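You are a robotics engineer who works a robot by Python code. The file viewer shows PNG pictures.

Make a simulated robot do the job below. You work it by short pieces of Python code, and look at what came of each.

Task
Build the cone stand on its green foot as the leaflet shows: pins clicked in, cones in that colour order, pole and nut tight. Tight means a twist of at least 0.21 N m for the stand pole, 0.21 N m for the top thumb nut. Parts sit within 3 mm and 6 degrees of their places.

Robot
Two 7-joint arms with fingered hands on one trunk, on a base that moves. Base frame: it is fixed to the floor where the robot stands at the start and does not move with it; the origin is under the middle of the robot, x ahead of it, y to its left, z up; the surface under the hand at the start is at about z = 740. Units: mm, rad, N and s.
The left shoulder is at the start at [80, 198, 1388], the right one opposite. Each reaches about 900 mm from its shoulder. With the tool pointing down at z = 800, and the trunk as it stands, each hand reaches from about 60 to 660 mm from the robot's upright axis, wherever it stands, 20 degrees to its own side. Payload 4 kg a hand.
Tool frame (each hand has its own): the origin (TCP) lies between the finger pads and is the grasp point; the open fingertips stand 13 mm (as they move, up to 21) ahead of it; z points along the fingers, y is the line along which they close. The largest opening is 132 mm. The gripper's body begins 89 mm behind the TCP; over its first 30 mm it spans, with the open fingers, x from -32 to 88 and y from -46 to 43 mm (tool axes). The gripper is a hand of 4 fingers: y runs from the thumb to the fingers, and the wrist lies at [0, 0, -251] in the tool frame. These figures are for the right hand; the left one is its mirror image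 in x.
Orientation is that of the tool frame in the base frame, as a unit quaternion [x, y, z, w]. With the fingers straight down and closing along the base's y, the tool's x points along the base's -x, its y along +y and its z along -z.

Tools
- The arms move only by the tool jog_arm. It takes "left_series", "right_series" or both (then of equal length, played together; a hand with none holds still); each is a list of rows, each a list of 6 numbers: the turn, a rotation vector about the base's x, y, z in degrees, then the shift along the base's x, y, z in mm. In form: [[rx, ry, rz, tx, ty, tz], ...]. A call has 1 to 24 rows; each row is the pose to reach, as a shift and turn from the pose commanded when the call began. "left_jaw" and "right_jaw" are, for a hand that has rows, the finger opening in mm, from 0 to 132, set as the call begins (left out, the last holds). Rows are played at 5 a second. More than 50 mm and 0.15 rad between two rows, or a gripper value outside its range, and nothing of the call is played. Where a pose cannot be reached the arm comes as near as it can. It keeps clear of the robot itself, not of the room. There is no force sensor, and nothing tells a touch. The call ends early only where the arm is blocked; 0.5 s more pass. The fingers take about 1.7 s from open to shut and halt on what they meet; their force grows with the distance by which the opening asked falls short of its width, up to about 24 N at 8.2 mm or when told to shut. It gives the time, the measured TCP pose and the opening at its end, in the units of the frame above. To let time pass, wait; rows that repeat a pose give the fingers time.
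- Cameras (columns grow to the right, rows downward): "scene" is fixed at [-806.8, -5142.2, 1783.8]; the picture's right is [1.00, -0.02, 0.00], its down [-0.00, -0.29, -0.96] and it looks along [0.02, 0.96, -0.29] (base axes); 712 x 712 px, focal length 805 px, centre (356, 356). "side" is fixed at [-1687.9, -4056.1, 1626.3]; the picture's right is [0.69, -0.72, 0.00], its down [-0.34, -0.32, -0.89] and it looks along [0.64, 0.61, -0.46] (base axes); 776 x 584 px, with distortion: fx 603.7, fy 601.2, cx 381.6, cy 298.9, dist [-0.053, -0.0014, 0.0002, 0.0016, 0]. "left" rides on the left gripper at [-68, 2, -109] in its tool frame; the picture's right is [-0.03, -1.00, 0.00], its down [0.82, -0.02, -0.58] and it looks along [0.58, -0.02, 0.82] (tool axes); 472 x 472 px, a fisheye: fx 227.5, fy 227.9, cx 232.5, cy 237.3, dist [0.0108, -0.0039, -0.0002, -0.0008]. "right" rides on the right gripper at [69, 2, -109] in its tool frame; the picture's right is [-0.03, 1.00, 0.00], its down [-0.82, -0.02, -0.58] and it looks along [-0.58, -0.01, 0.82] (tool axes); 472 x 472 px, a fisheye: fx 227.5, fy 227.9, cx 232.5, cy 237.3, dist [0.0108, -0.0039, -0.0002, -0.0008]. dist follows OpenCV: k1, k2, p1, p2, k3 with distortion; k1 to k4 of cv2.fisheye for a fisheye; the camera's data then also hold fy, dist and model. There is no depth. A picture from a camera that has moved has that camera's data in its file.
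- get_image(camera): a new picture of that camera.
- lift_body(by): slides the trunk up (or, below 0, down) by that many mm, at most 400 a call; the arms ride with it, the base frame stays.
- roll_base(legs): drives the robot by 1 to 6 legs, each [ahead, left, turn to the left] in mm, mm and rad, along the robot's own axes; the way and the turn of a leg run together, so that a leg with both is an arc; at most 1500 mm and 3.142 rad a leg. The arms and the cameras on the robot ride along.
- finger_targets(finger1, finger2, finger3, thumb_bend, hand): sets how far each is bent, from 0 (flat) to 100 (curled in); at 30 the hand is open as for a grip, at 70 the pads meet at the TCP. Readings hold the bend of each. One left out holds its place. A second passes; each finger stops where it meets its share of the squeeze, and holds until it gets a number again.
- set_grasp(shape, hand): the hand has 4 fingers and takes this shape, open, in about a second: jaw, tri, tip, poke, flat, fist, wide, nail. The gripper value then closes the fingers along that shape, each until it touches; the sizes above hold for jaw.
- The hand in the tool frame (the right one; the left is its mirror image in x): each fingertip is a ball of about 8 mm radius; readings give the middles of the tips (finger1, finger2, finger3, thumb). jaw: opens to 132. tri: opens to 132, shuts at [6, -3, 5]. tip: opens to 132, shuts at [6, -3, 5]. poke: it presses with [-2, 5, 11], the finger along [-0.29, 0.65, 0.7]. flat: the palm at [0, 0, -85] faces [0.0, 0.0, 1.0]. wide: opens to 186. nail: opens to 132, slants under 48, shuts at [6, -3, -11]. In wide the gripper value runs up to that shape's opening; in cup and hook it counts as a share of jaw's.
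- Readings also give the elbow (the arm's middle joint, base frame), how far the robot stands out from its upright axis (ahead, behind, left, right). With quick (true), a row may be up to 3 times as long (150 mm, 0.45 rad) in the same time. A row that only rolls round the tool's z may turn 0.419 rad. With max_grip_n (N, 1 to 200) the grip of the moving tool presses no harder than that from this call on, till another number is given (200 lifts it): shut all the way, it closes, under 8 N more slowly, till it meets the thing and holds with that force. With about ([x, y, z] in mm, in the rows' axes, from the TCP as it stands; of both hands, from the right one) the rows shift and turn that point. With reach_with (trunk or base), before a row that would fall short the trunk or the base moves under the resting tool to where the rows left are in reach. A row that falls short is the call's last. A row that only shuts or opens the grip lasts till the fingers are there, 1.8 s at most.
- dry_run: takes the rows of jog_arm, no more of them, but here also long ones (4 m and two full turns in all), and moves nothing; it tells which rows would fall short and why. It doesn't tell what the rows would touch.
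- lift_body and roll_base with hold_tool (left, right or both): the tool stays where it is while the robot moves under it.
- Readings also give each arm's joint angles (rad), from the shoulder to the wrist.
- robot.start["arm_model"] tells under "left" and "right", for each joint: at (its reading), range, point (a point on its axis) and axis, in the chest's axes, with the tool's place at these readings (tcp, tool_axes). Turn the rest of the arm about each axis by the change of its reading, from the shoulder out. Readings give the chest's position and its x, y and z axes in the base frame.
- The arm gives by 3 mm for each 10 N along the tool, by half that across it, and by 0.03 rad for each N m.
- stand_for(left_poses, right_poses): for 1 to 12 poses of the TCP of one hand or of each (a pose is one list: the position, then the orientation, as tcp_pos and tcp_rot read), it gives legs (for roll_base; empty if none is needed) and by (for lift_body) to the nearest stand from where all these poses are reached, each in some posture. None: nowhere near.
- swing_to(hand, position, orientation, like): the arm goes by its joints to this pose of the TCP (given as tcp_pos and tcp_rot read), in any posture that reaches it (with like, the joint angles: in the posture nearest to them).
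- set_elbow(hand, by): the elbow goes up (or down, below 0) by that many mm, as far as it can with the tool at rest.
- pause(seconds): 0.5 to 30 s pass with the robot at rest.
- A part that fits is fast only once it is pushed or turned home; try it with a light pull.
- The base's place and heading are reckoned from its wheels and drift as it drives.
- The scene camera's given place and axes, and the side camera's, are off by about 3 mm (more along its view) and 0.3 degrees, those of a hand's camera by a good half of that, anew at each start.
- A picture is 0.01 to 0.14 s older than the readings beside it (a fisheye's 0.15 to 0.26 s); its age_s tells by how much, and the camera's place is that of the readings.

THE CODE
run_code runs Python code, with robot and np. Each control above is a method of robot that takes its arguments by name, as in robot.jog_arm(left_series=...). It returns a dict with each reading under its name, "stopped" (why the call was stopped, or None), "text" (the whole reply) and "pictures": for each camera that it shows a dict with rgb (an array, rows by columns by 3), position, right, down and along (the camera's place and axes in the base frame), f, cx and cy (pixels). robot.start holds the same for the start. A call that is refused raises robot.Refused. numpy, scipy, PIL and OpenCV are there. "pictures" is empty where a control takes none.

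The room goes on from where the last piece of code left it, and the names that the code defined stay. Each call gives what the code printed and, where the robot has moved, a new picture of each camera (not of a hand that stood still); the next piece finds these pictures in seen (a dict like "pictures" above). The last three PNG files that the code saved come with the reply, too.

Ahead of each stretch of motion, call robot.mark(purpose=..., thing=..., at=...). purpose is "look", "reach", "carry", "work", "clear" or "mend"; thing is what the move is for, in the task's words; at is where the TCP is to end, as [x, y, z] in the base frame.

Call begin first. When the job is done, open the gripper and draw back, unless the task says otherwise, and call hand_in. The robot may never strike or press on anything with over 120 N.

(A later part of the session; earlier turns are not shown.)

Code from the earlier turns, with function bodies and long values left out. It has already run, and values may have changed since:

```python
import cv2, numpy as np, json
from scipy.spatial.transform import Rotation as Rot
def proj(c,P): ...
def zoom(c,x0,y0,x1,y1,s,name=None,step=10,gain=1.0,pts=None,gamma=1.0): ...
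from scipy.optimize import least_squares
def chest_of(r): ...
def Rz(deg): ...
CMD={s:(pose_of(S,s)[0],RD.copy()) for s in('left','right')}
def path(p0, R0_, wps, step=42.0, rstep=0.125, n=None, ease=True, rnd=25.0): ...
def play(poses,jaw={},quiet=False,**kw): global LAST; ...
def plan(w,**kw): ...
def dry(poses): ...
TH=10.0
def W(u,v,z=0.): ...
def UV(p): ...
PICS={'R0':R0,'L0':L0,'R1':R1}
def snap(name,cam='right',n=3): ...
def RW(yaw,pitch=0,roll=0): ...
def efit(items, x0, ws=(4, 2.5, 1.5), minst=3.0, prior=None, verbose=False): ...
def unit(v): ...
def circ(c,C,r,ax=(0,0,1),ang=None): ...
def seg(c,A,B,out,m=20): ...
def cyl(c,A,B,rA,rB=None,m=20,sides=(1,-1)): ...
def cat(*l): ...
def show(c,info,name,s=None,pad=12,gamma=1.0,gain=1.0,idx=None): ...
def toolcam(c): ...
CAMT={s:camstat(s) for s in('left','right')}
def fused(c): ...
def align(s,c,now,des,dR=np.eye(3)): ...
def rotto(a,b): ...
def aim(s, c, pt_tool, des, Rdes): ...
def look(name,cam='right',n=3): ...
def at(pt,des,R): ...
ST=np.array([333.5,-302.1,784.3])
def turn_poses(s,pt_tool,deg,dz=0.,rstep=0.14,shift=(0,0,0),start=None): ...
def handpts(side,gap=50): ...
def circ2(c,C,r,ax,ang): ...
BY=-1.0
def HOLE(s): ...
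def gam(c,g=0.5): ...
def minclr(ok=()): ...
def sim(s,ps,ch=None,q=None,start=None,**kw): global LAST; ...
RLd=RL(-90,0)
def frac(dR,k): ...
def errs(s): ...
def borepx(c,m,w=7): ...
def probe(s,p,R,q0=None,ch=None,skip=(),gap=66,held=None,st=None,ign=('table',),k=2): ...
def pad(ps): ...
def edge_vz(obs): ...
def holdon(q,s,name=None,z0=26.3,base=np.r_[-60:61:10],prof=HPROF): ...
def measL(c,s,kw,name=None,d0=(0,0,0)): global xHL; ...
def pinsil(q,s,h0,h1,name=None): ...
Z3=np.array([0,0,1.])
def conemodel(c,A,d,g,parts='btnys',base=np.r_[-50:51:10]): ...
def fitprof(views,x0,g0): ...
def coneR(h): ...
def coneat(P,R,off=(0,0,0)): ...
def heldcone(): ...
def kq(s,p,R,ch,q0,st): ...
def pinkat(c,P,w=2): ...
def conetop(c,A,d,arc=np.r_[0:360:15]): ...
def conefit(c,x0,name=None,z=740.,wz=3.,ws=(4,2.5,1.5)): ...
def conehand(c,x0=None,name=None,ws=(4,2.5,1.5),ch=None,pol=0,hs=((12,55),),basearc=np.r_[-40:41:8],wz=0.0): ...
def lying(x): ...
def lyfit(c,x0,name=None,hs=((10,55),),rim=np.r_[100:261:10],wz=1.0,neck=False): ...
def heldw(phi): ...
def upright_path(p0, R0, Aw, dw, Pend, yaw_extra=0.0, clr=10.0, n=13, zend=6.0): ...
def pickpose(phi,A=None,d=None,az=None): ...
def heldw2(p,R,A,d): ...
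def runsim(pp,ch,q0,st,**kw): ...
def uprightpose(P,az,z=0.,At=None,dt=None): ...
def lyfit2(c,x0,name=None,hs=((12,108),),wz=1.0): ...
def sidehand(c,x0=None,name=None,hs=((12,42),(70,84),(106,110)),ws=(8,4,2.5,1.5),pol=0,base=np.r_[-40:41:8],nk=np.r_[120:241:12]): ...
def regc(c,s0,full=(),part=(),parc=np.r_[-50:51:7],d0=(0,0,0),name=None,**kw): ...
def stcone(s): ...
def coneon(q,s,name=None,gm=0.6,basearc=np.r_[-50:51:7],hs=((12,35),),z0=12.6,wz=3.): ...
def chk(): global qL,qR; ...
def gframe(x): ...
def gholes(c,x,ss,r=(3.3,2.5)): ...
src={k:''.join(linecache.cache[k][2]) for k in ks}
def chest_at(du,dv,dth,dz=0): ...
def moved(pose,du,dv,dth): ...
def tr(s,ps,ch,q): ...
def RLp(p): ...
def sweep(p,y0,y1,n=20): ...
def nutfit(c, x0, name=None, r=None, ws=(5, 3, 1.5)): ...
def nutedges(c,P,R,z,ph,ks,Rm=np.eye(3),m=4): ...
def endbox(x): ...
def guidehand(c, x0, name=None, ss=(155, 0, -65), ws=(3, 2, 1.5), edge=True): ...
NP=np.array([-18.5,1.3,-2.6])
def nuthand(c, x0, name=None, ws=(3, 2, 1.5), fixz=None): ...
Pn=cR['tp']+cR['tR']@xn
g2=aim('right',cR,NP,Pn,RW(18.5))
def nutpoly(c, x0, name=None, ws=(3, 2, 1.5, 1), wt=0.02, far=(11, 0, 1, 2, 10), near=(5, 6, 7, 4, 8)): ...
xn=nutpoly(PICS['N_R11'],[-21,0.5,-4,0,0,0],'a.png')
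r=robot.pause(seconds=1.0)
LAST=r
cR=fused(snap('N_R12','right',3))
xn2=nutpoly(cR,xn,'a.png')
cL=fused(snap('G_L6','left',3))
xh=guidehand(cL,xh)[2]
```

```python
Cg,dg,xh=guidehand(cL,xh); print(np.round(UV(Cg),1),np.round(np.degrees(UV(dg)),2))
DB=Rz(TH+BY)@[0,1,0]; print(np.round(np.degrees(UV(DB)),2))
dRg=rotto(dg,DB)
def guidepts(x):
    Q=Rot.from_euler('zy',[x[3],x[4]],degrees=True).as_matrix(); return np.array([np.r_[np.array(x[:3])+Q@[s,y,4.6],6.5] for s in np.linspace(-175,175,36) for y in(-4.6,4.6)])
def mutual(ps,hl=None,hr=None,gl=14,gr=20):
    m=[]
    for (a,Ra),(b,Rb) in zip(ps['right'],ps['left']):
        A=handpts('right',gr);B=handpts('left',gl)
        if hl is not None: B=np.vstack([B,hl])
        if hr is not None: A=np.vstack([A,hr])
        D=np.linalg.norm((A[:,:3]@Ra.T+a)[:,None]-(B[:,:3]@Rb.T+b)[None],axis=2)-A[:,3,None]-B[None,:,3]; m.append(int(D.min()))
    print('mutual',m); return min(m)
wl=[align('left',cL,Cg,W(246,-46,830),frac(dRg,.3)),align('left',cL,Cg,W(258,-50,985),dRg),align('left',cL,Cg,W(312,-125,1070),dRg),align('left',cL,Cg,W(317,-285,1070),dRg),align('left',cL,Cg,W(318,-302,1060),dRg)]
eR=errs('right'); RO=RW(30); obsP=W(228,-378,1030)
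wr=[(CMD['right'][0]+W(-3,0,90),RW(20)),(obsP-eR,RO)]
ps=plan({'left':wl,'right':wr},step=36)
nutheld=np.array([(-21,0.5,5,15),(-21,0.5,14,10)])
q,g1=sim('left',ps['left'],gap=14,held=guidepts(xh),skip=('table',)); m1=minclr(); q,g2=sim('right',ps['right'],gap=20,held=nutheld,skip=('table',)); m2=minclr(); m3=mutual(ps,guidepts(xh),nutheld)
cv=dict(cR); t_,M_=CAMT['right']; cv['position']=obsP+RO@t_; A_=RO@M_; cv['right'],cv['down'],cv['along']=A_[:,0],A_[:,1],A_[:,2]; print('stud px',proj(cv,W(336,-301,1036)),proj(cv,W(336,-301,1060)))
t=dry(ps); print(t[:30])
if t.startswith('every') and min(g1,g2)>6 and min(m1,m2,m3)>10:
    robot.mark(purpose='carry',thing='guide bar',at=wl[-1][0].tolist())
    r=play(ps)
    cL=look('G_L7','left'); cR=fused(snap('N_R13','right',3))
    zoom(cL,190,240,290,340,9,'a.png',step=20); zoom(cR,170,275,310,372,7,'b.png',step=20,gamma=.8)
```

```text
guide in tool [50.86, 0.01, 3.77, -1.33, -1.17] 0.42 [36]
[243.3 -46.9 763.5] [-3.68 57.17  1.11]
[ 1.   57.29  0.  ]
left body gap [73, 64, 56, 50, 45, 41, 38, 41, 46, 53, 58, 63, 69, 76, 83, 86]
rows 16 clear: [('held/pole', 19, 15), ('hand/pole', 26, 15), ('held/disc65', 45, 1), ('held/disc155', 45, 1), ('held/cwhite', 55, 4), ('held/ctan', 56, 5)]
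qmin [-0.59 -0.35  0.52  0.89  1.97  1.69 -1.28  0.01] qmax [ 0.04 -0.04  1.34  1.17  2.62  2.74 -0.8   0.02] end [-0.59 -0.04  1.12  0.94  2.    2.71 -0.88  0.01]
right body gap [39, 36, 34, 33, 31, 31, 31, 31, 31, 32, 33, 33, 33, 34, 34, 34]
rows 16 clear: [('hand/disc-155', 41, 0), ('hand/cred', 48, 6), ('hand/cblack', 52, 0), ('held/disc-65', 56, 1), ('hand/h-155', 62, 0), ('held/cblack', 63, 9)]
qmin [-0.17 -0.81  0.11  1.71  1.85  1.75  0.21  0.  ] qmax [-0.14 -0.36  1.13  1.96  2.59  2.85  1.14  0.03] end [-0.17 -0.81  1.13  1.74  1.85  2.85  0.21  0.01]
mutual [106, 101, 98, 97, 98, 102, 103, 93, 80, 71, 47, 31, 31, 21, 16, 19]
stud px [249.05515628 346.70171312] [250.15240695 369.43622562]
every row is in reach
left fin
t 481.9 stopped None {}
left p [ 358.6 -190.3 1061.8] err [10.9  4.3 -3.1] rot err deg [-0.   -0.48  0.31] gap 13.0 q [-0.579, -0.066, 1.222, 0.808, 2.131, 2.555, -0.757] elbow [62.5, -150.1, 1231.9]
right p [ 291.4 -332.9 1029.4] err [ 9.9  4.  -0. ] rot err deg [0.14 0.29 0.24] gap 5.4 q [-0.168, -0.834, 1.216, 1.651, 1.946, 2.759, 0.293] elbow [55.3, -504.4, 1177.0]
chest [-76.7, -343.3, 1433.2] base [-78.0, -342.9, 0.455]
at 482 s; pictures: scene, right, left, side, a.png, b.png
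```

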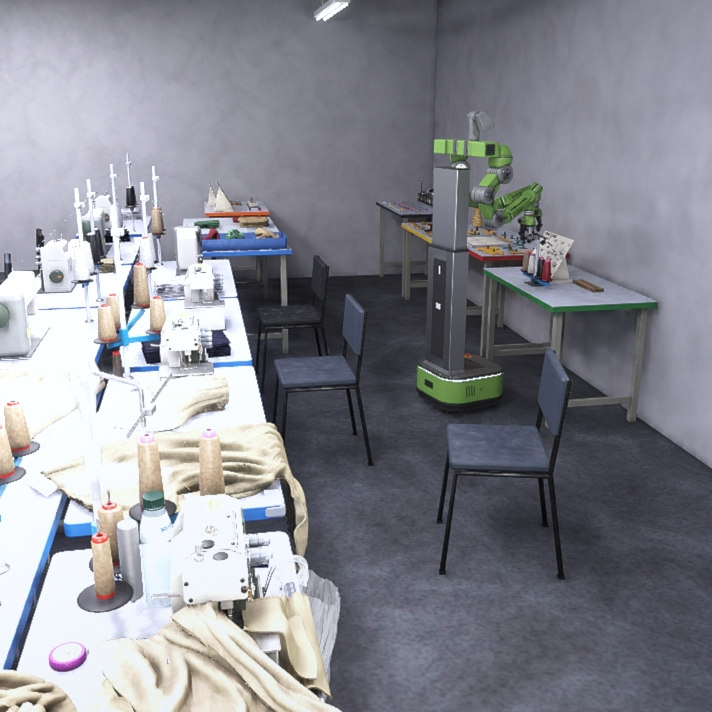

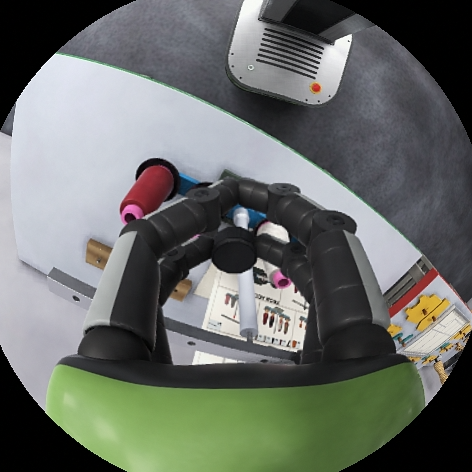

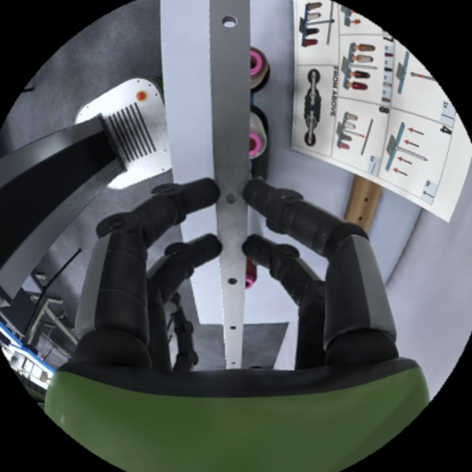

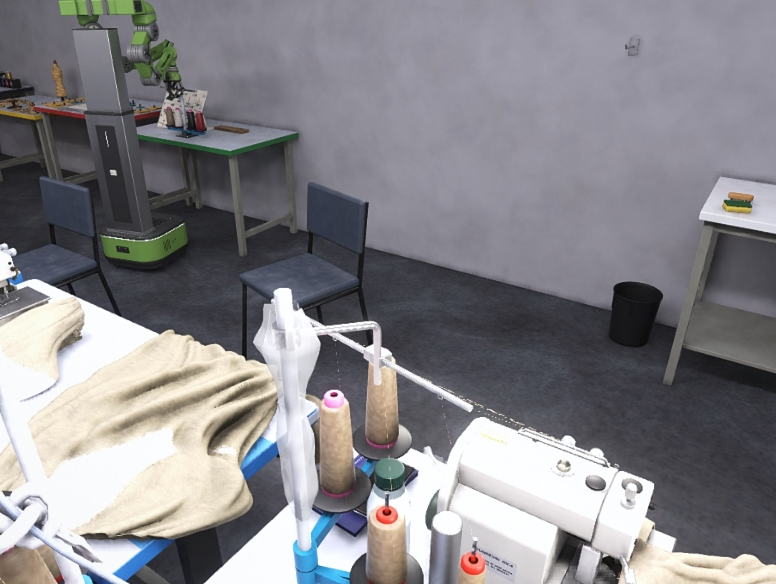

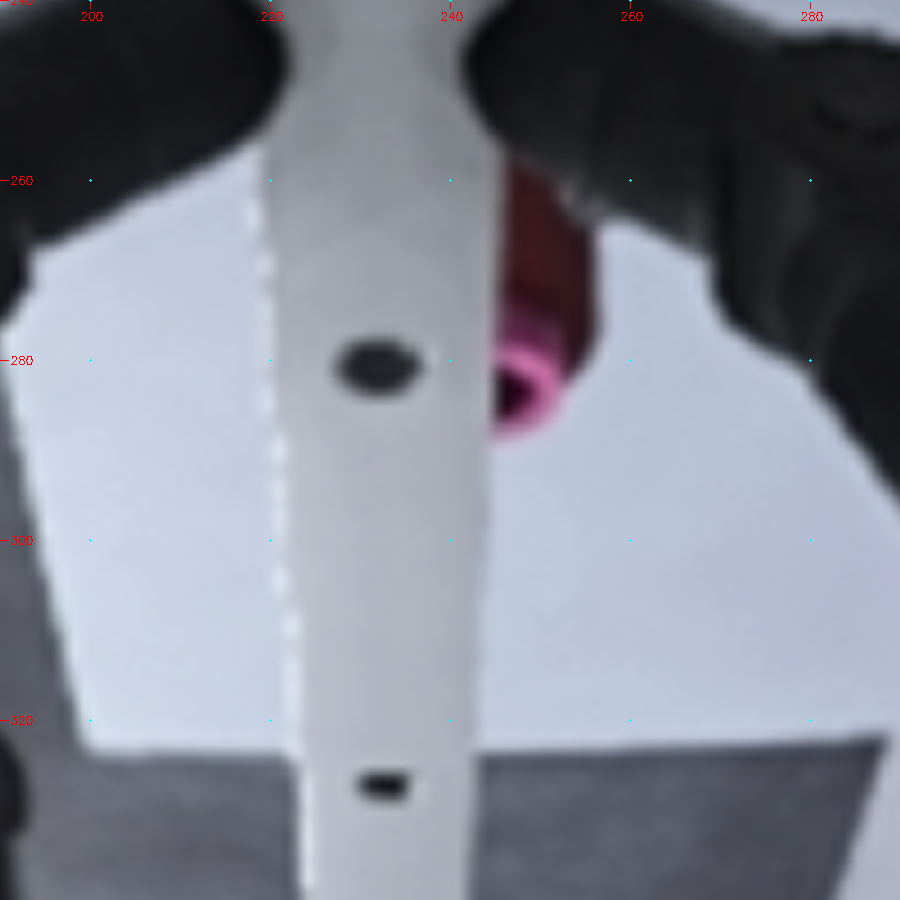

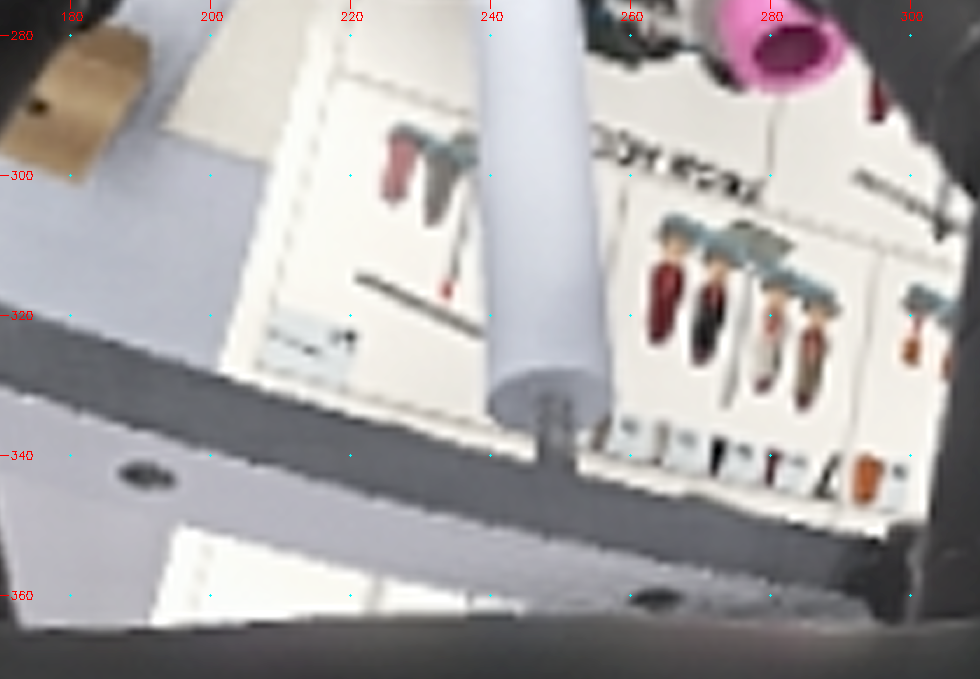

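```python
Cg,dg,xh=guidehand(cL,xh,'c.png'); print('left says guide',np.round(UV(Cg),2),np.round(np.degrees(UV(dg)),2))
def gR_fit(c,x0,name=None,ss=(0,-65,-155),ws=(4,2.5,1.5),ed=((-170,-125),(-70,25)),pri=None):
    # x: u,v,z of centre hole top, yaw, pitch
    def fr(x):
        dv=unit(W(-np.tan(np.radians(x[3])),1,np.tan(np.radians(x[4])))); du=unit(np.cross(dv,Z3)); return W(*x[:3]),dv,du,np.cross(du,dv)
    def hs(x):
        C,dv,du,n=fr(x); return cat(*[circ2(c,C+s*dv,3.2 if s==0 else 2.85,n,np.r_[0:360:30]) for s in ss])
    def e1(x):
        C,dv,du,n=fr(x); return cat(*[seg(c,C-9.0*du+a*dv,C-9.0*du+b*dv,du,14) for a,b in ed])
    it=[(c,hs,None,1)]+([(c,e1,None,1)] if len(ed) else [])
    x,i=efit(it,x0,ws=ws,prior=pri); print('guide',np.round(x,2).tolist(),round(i['rms'],2),i['n'])
    if name: show(c,i,name,pad=10)
    return x
ms=[(263.6,360.3),(191,342.7),borepx(cR,(76,298),4)]
f5=lambda x:[W(*x[:3])+s*unit(W(-np.tan(np.radians(x[3])),1,np.tan(np.radians(x[4])))) for s in(0,-65,-155)]
s_=least_squares(lambda x:(proj(cR,f5(x))-np.array(ms)).ravel(),[318,-302,1060,-1,0]); print(np.round(s_.x,2),np.round(s_.fun,2))
xgR=gR_fit(cR,s_.x,'a.png')
def pole_fit(c,x0,name=None,zr=((925,1015),),wz=.3,ws=(4,2.5,1.5),rim=np.r_[100:261:10],near=np.r_[-70:71:10],stud=(1023,1029)):
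    P=lambda x,z:W(x[0],x[1],z)
    it=[(c,lambda x:cat(*[cyl(c,P(x,a),P(x,b),9.5,m=24) for a,b in zr]),(1,0,-0.4),0)]
    if len(rim): it.append((c,lambda x:circ2(c,P(x,x[2]),9.5,Z3,rim),None,1))
    if len(near): it.append((c,lambda x:circ2(c,P(x,x[2]),9.2,Z3,near),None,1))
    if stud: it.append((c,lambda x:cyl(c,P(x,stud[0]),P(x,stud[1]),3.0,m=6),None,1))
    x,i=efit(it,x0,ws=ws,minst=1.5,prior=lambda x:[wz*(x[2]-x0[2])]); print('pole',np.round(x,2).tolist(),round(i['rms'],2),i['n'])
    if name: show(c,i,name,pad=14)
    return x
xp=pole_fit(cR,[336,-301,1019.5],'b.png',wz=5); pole_fit(cR,xp,wz=.01)
qq=regc(cR,-155,part=(-155,),d0=(2.7,1.8,0),parc=np.r_[-70:71:7],wz=3)
```

```text
guide in tool [50.26, -0.84, 4.24, -1.98, -1.77] 0.17 [31]
left says guide [ 318.59 -300.66 1059.56] [-0.06 57.29  0.75]
[ 317.12 -299.31 1057.99   -0.25    0.29] [ 0.02 -0.12 -0.05  0.18  0.03 -0.07]
guide [317.4, -299.08, 1058.11, -0.07, 0.6] 0.19 [36, 23]
pole [335.84, -300.18, 1019.5] 0.37 [39, 14, 15, 12]
pole [335.64, -300.34, 1019.65] 0.44 [41, 14, 15, 12]
reg right [5.21, 1.5, -0.0, 0.15, 0.0, -0.0] rms 0.13 [18]
at 482 s; pictures: c.png, a.png, b.png
```

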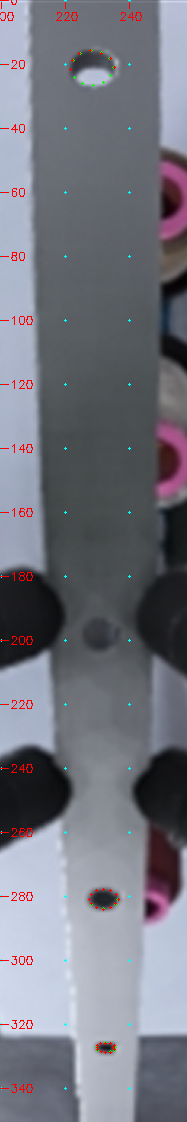

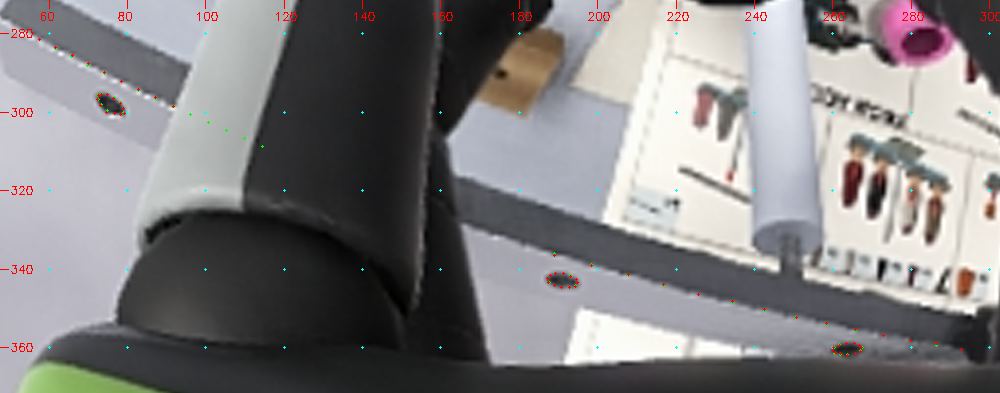

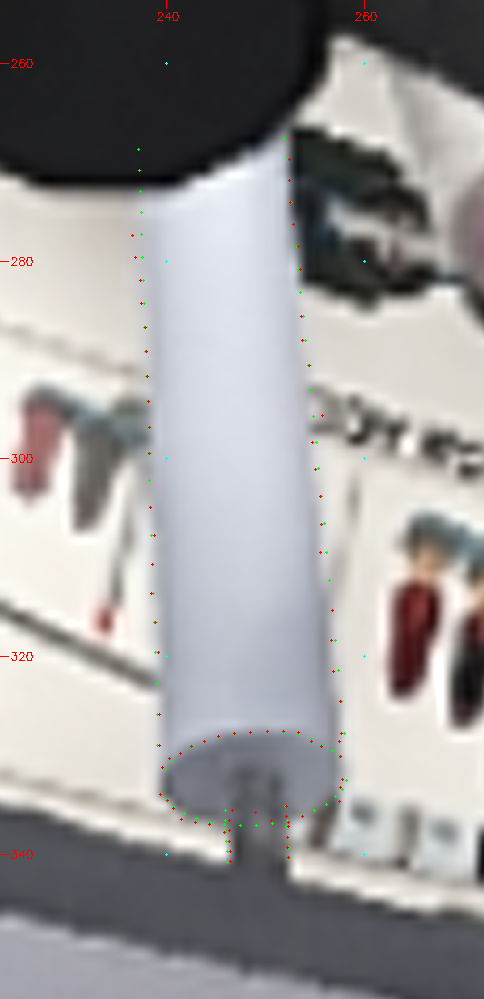

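```python
dLR=Cg-W(*xgR[:3]); PS=W(xp[0],xp[1],0)+dLR
pts=np.vstack([circ2(cL,PS+[0,0,1036],3,Z3,np.r_[0:360:30])[0],circ2(cL,PS+[0,0,1019.5],9.5,Z3,np.r_[0:360:15])[0]])
zoom(cL,238,230,272,272,24,'a.png',step=4,gamma=.6,pts=pts)
COFF={155:(0.3,-0.1),65:(0.5,-0.2),-65:(1.2,-1.0),-155:(0.9,-0.5)}
def tube(c,s,x,r,arc): return circ(c,HOLE(s)+W(COFF[s][0]+x[0],COFF[s][1]+x[1],137.7+x[2]),r,ang=arc)
for s in(155,65,-155):
    x,i=efit([(cL,lambda x:tube(cL,s,x,12.5,np.r_[-60:61:10]+10),(1,-1,0),-1),(cL,lambda x:tube(cL,s,x,7.85,np.r_[-60:61:10]+10),0,1)],[3.5,0,1.5],ws=(4,2.5,1.5),prior=lambda x:[5*(x[2]-1.5)]); print(s,np.round(x,2),round(i['rms'],2),i['n'])
    if s==65: show(cL,i,'b.png')
print('stud in left frame by right camera',np.round(UV(PS),2),'ST',ST)
```

```text
155 [0.49 0.18 1.5 ] 0.21 [13, 13]
65 [2.54 0.43 1.5 ] 0.26 [13, 13]
-155 [6.01 3.49 1.5 ] 0.5 [13, 13]
stud in left frame by right camera [ 337.04 -301.77    1.46] ST [ 333.5 -302.1  784.3]
at 482 s; pictures: a.png, b.png
```

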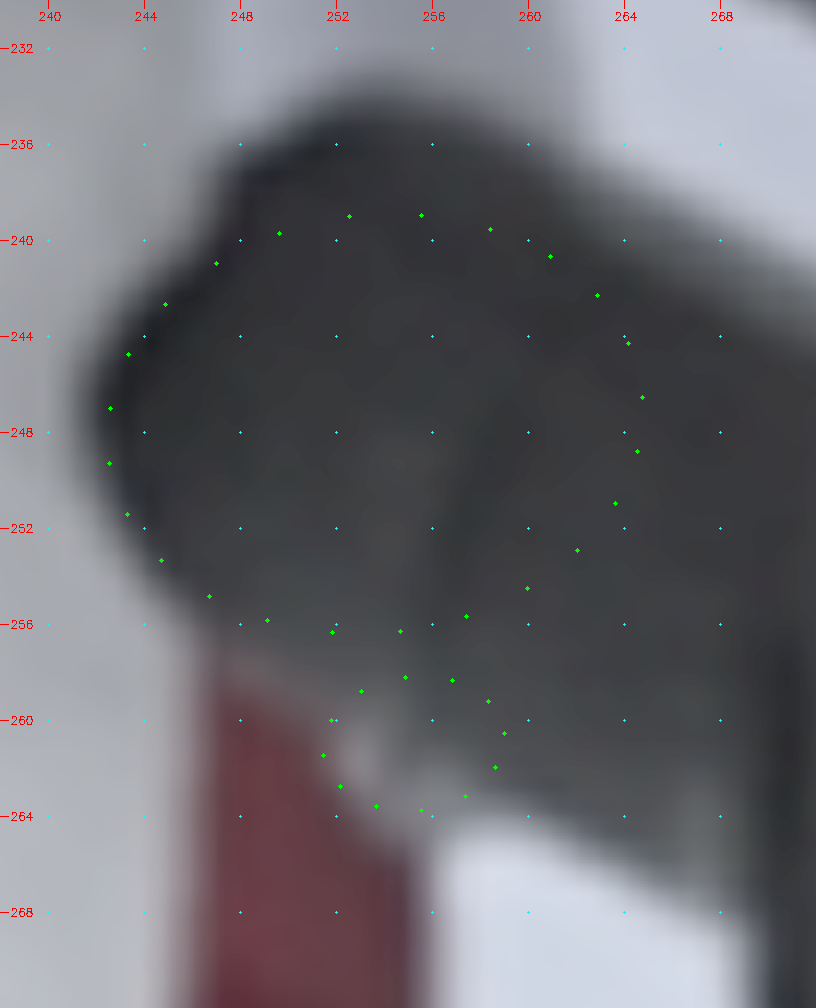

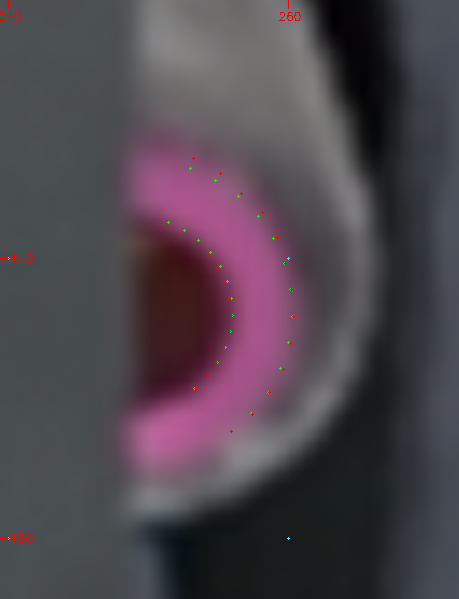

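```python
dRg=rotto(dg,W(0,1,-0.002))
des=PS+W(0,-0.3,0); des[2]=1036+4.5+9.2+dLR[2]
g1=align('left',cL,Cg,des,dRg); print(np.round(UV(g1[0]-CMD['left'][0]),1))
r=play({'left':[(CMD['left'][0]*.4+g1[0]*.6+[0,0,2],g1[1]),g1]})
cL=look('G_L8','left'); cR=fused(snap('N_R14','right',4))
Cg,dg,xh=guidehand(cL,xh); print('left says guide',np.round(UV(Cg),2),np.round(np.degrees(UV(dg)),2))
x0_=np.r_[UV(Cg-dLR),0,0]
xgR=gR_fit(cR,x0_,'a.png',ed=((-170,-135),(-85,25))); xp=pole_fit(cR,xp,'b.png',wz=5,stud=None,rim=np.r_[100:125:8,238:262:8]); print('off',np.round(xgR[:2]-xp[:2],2))
```

```text
[18.5 -1.4 -9.2]
t 483.3 stopped None {}
left p [ 377.1 -188.7 1054. ] err [11.   4.  -1.7] rot err deg [0.01 0.1  0.36] gap 13.0 q [-0.562, 0.035, 1.119, 0.782, 2.19, 2.499, -0.726] elbow [78.6, -148.2, 1230.1]
chest [-77.3, -344.2, 1433.4] base [-78.0, -342.9, 0.455]
guide in tool [50.41, -0.72, 4.3, -1.8, -1.79] 0.19 [31]
left says guide [ 336.97 -302.43 1050.88] [ 0.23 57.3  -0.02]
guide [336.36, -300.26, 1050.18, -0.08, -0.18] 0.23 [36, 23]
pole [336.23, -299.93, 1019.5] 0.33 [35, 7, 15]
off [ 0.14 -0.33]
at 484 s; pictures: scene, left, side, a.png, b.png
```

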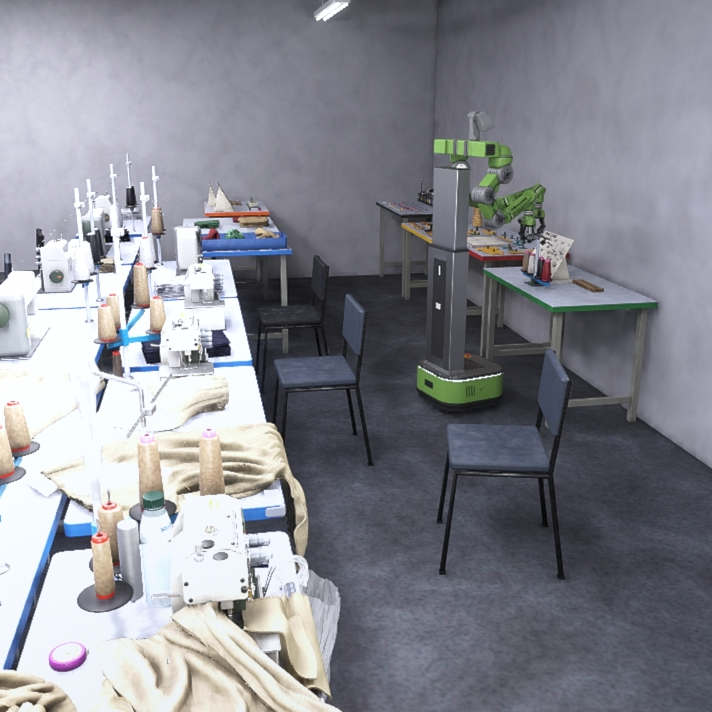

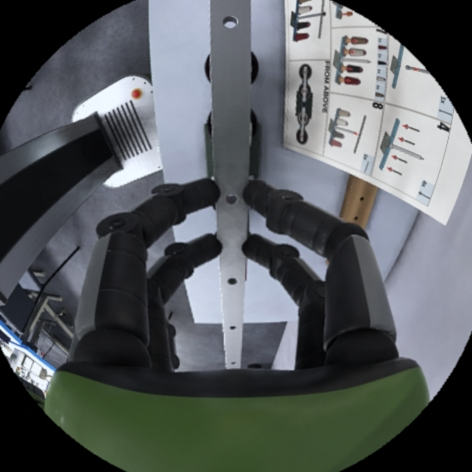

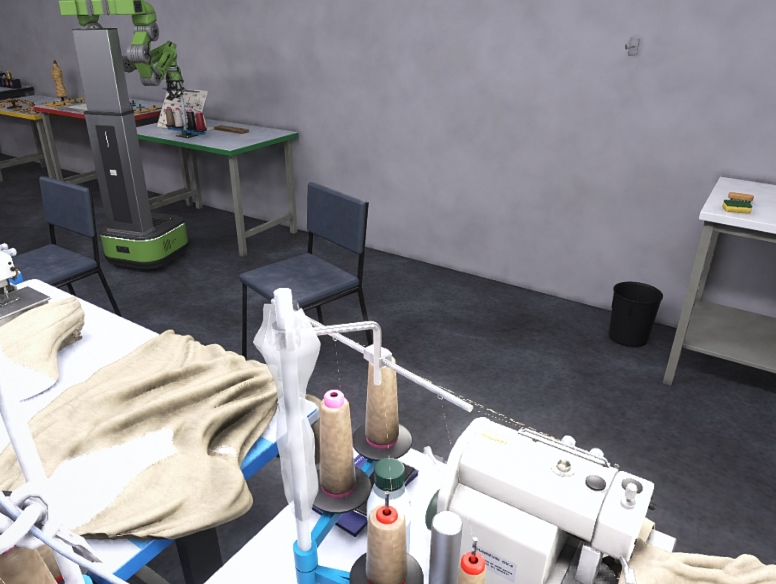

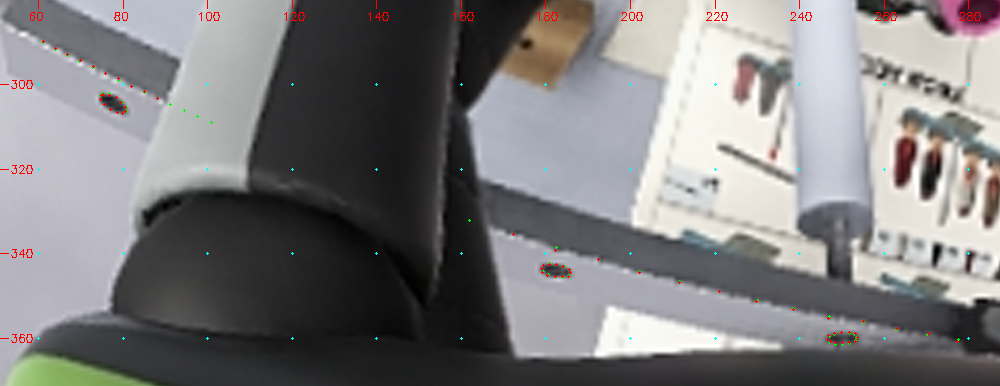

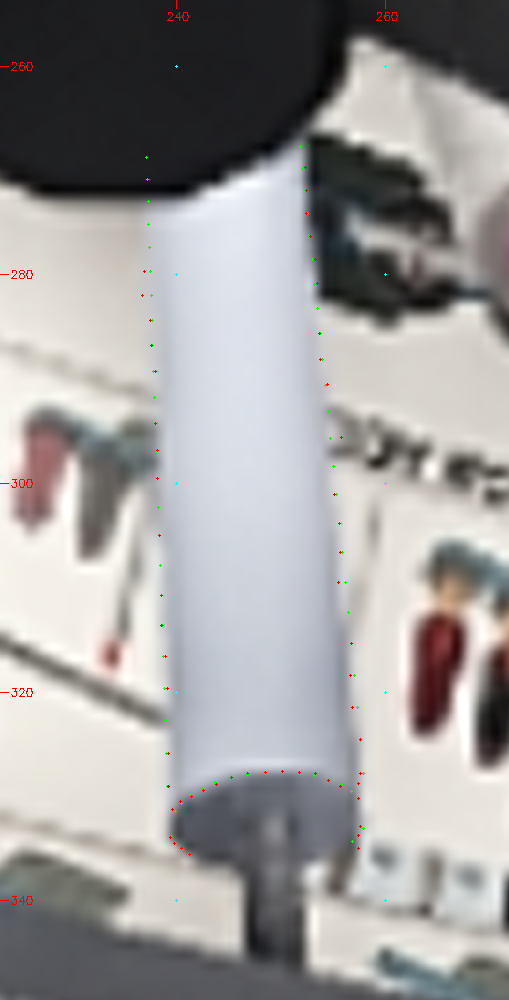

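```python
pl,Rl=CMD['left']
r=play({'left':[(pl+W(-0.05,0.15,-3),Rl),(pl+W(-0.1,0.25,-6),Rl),(pl+W(-0.1,0.25,-9),Rl)]})
def both(nm,dz):
    global cL,cR,Cg,dg,xh,xgR,xp
    cL=look('G_'+nm,'left'); cR=fused(snap('N_'+nm,'right',4))
    Cg,dg,xh=guidehand(cL,xh); print('left says guide',np.round(UV(Cg),2),np.round(np.degrees(UV(dg)),2))
    xgR=gR_fit(cR,np.r_[UV(Cg-dLR),0,np.degrees(dg[2])],'a.png',ed=((-170,-135),(-85,25))); xp=pole_fit(cR,xp,None,wz=5,stud=None,rim=(),near=np.r_[-70:71:10] if dz>5 else ()); print('off',np.round(xgR[:2]-xp[:2],2))
    zoom(cR,225,315,275,365,16,'b.png',step=10,gamma=.8)
both('L9',10)
```

```text
t 484.8 stopped None {}
left p [ 376.3 -189.7 1044. ] err [10.3  2.8 -2.7] rot err deg [ 0.02 -0.06  0.36] gap 13.0 q [-0.562, 0.033, 1.087, 0.803, 2.213, 2.47, -0.703] elbow [76.0, -148.5, 1224.9]
chest [-78.6, -343.0, 1432.5] base [-78.0, -342.9, 0.455]
guide in tool [50.39, -0.68, 4.38, -1.8, -1.78] 0.27 [31]
left says guide [ 336.77 -302.19 1041.52] [ 0.23 57.3  -0.  ]
guide [336.07, -300.37, 1040.65, -0.36, -0.25] 0.21 [36, 24]
pole [335.93, -299.98, 1019.5] 0.35 [37, 15]
off [ 0.14 -0.38]
at 485 s; pictures: scene, left, side, a.png, b.png
```

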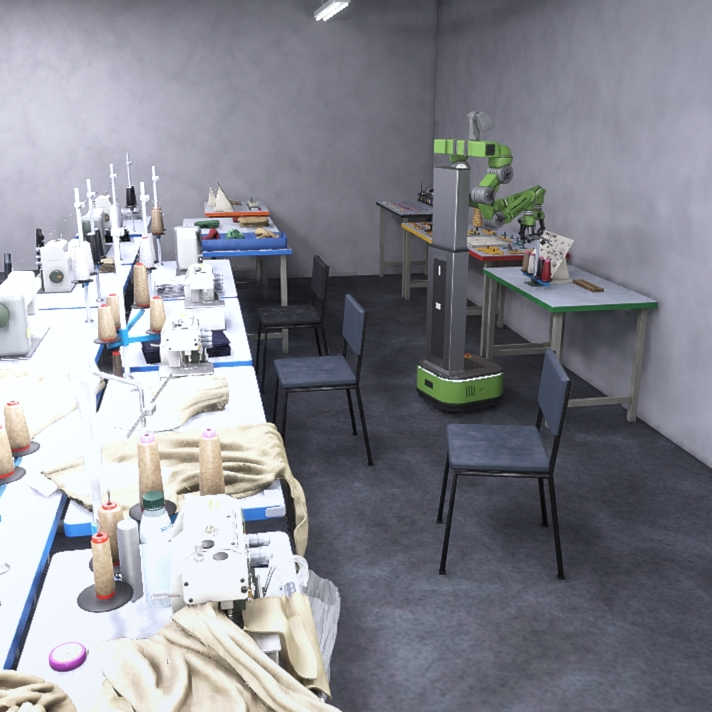

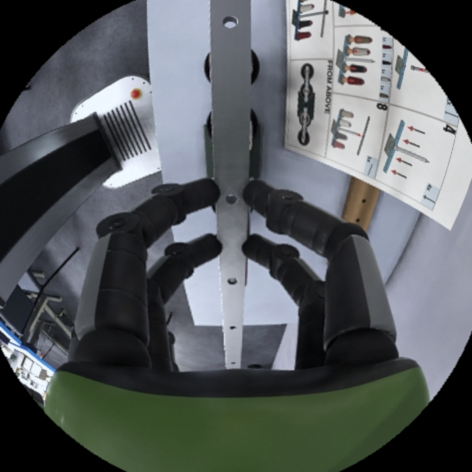

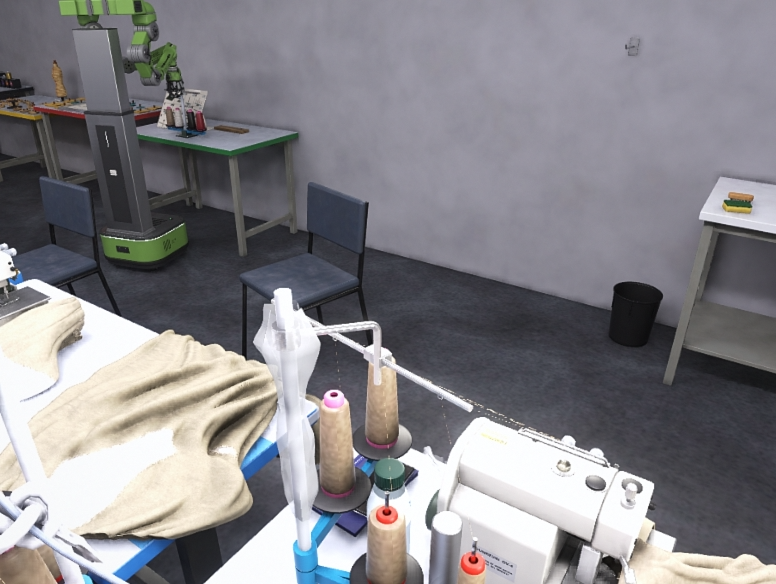

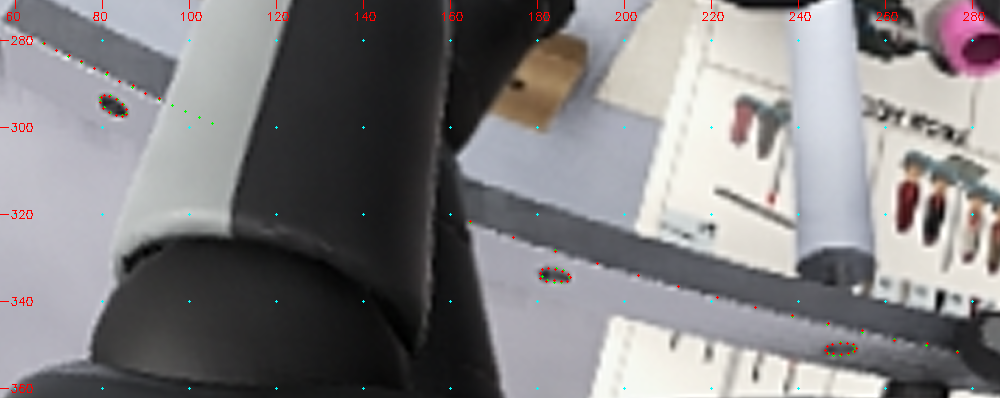

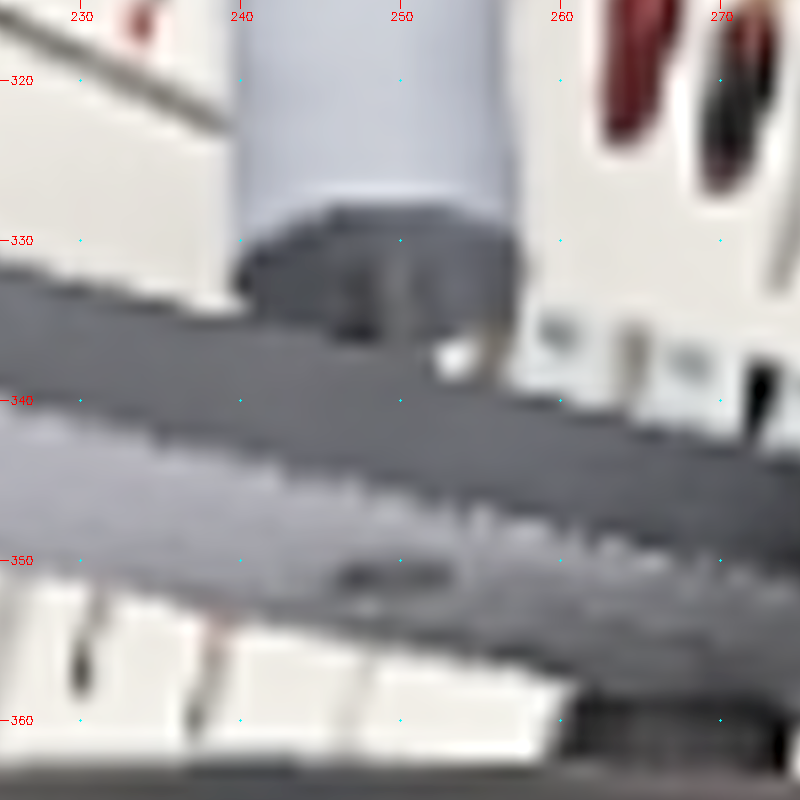

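```python
pl,Rl=CMD['left']
r=play({'left':[(pl+W(0,0.1,-5),Rl),(pl+W(0,0.2,-9.5),Rl),(pl+W(0,0.2,-11.9),Rl)]})
both('L10',0); zoom(cL,210,255,255,305,16,'c.png',step=10,gamma=.9)
```

```text
t 486.4 stopped None {}
left p [ 375.6 -188.8 1032.8] err [ 9.6  3.5 -2. ] rot err deg [-0.05 -0.31  0.37] gap 13.0 q [-0.56, 0.035, 1.049, 0.82, 2.241, 2.433, -0.679] elbow [74.1, -153.4, 1217.3]
chest [-78.7, -343.2, 1432.6] base [-78.1, -342.9, 0.455]
guide in tool [50.25, -0.68, 4.23, -1.78, -1.48] 0.39 [29]
left says guide [ 336.33 -301.91 1030.19] [ 0.2  57.29 -0.45]
guide [336.01, -300.09, 1029.57, -0.16, -0.45] 0.28 [35, 23]
pole [337.67, -298.8, 1019.5] 0.38 [36]
off [-1.66 -1.3 ]
at 487 s; pictures: scene, left, side, a.png, b.png, c.png
```

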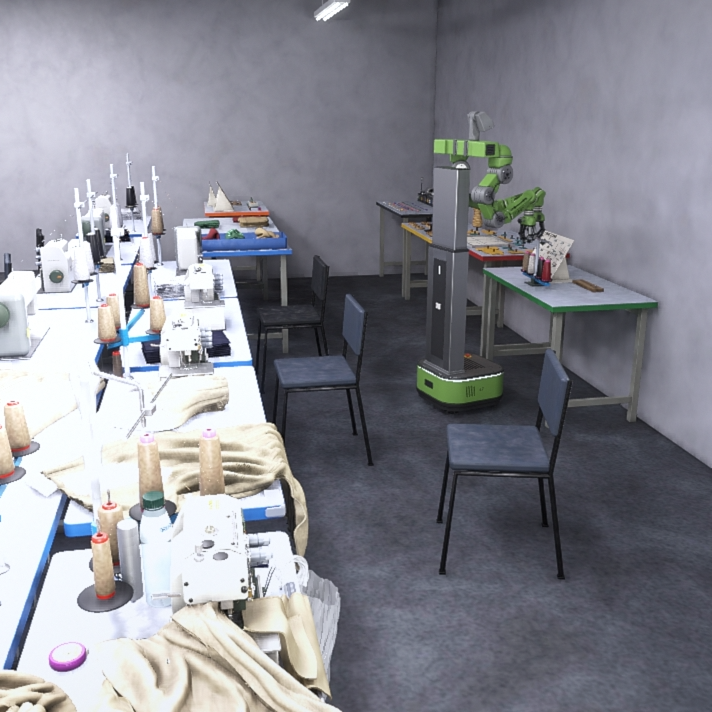

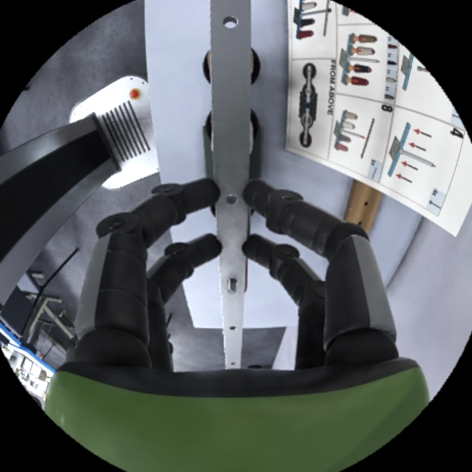

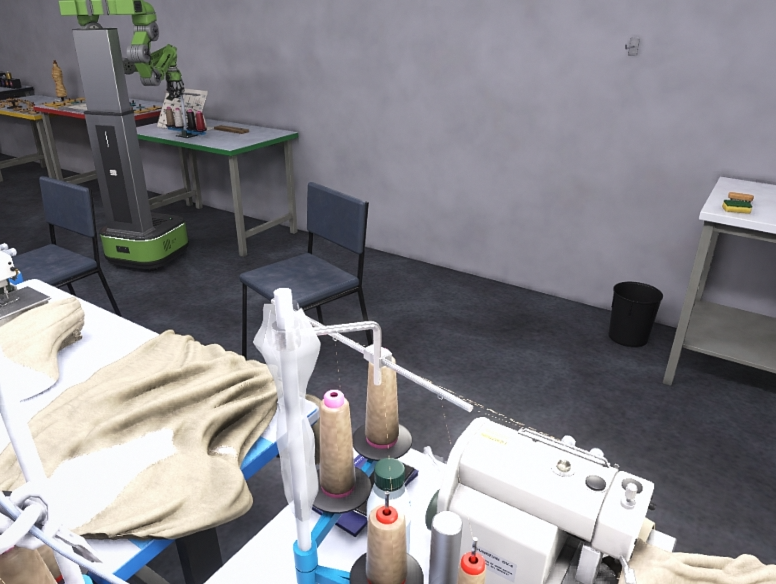

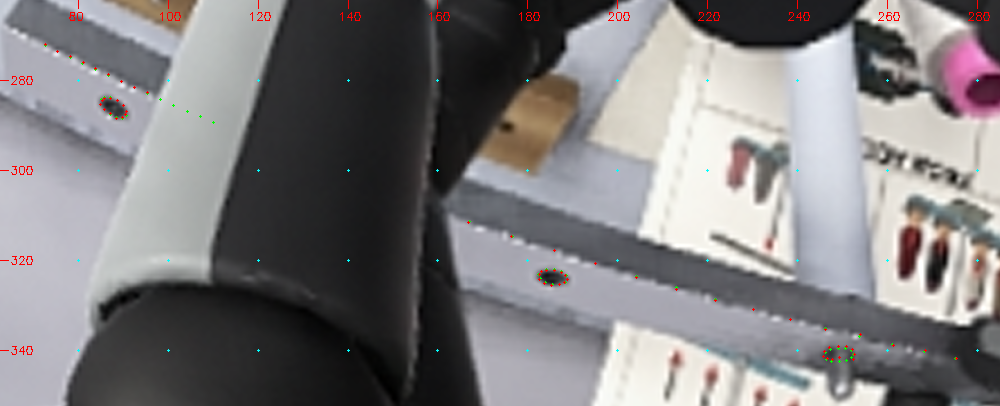

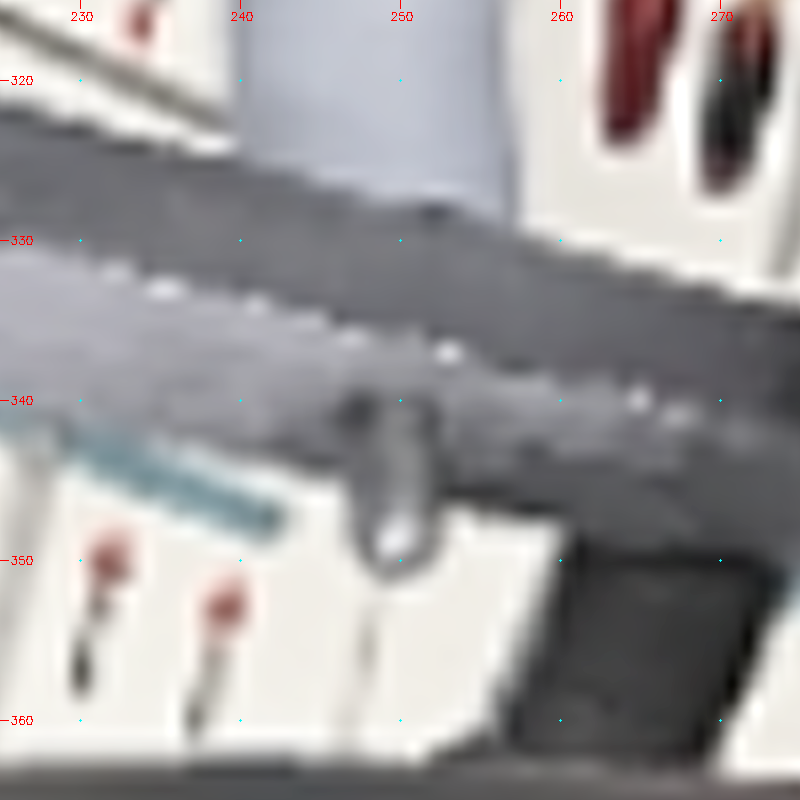

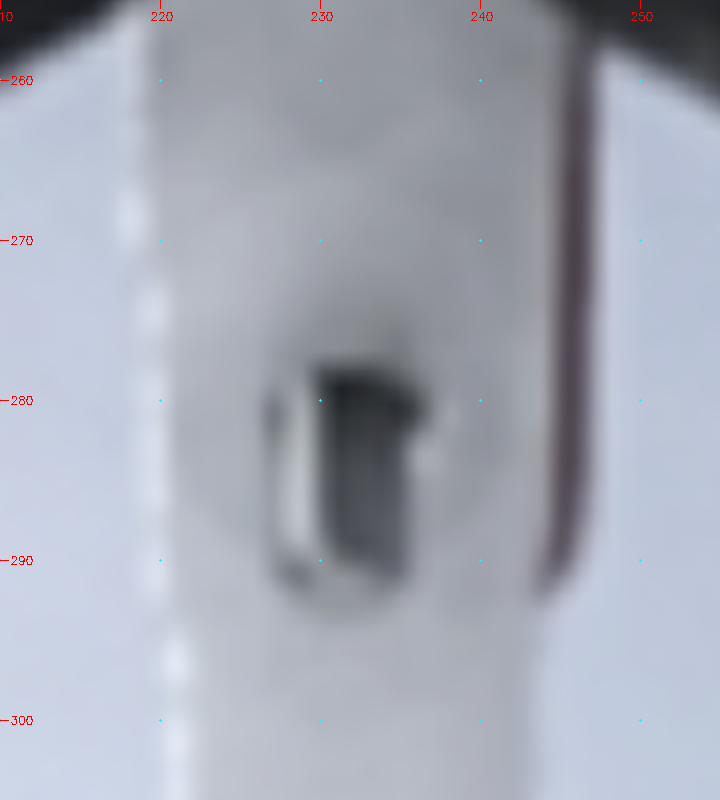

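```python
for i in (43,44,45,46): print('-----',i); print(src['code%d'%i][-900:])
pl,Rl=CMD['left']; pr,Rr=CMD['right']
GC=W(336.1,-300.1,1029.5)           # guide top centre, right-hand frame
def leftpose(pitch,s=160):
    Rd=Rot.from_rotvec(np.radians(-pitch)*W(1,0,0)).as_matrix()@RLd
    return aim('left',cL,np.array([-17.6,-0.9,5.]),Cg+W(0.3,s,-4.6),Rd)
gLs=leftpose(28); mid=leftpose(12,115)
psl=path(pl,Rl,[mid,gLs],step=30,rstep=0.11)
q,g=sim('left',psl,gap=26); print([np.round(UV(p+R@[-17.6,-0.9,5]+errs('left')),1).tolist() for p,R in psl])
NB=np.array(xn2[:3])+23.3*Rot.from_euler('xy',xn2[3:5],degrees=True).as_matrix()[:,2]; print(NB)
for y in(180,200,220):
    H=at(NB,GC+[0,0,10+24],RW(y)); eR=W(10,2,0)
    wr=[(pr+W(8,0,50),RW(55)),(at(NB,GC+W(-35,-35,42),RW(125))[0]-eR,RW(125)),(H[0]-eR,H[1])]
    psr=path(pr,Rr,wr,step=30,rstep=0.24)
    q,Q=tr('right',psr,chest_of(LAST),LAST['right_joint angles']); print(y,len(psr),np.round(q,2),Q[:,8].min().round(),Q[:,7].max().round(1),Q[:,5].max().round(2))
    ps=pad({'left':psl,'right':psr}); mutual(ps,None,nutheld,gl=26)
    sw=turn_poses('right',NB,-325,dz=0,rstep=0.25,start=(H[0]-eR-[0,0,30],H[1])); q2,Q=tr('right',sw,chest_of(LAST),q); print('   sweep end',np.round(q2,2),Q[:,8].min().round(),Q[:,7].max().round(1)); mutual({'right':sw,'left':[gLs]*len(sw)},gl=26)
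```

```text
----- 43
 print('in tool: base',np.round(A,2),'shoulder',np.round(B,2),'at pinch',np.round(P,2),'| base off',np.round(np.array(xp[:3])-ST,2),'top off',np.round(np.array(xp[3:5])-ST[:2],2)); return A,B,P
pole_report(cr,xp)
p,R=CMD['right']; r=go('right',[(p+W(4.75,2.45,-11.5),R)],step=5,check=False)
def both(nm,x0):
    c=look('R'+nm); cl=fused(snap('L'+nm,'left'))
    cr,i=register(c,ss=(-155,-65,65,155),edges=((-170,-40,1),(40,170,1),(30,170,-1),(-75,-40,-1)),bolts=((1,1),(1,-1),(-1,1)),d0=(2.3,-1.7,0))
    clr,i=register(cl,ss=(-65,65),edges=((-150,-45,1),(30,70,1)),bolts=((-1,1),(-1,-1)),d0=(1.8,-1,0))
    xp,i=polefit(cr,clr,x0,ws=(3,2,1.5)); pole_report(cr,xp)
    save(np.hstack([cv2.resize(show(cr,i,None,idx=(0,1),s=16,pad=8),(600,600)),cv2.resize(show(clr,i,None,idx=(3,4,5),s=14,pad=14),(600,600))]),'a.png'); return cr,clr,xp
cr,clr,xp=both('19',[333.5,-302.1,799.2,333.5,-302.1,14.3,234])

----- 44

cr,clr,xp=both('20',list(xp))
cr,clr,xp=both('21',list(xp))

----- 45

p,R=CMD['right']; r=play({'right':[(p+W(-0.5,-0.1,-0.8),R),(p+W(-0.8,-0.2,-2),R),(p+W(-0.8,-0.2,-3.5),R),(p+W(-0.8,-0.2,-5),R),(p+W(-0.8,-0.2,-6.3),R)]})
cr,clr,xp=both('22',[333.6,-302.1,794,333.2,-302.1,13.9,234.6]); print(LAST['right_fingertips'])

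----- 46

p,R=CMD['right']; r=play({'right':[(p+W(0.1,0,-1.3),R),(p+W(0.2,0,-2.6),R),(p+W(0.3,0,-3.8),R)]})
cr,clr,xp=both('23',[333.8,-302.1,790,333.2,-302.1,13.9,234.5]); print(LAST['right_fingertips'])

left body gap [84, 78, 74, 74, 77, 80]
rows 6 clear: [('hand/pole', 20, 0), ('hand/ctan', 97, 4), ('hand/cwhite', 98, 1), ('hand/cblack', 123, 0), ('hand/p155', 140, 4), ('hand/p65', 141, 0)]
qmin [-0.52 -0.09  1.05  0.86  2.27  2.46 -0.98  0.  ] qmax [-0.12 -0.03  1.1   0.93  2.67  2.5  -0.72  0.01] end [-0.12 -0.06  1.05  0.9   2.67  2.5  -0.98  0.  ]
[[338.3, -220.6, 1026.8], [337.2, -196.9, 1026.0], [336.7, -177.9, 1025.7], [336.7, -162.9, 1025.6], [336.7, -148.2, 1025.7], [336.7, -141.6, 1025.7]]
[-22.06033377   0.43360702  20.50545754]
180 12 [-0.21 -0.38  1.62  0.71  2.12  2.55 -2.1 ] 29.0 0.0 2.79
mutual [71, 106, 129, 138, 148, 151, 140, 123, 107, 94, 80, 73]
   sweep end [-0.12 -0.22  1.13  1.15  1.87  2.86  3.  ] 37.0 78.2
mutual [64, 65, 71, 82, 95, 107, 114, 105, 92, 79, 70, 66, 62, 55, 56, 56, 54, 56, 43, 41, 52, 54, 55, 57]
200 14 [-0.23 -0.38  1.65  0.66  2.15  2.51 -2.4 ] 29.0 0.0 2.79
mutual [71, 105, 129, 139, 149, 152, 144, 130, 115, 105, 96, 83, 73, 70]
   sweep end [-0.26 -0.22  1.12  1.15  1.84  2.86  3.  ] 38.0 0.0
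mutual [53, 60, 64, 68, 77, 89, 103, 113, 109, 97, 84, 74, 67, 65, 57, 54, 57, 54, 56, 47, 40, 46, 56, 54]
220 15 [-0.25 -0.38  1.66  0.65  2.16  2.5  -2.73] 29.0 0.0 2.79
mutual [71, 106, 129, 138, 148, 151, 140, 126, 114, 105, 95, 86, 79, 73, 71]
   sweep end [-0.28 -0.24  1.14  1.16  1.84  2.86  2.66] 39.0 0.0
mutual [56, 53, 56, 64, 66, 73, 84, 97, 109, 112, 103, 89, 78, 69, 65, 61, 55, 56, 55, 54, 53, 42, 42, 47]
at 487 s; pictures: none, as the robot has not moved
```

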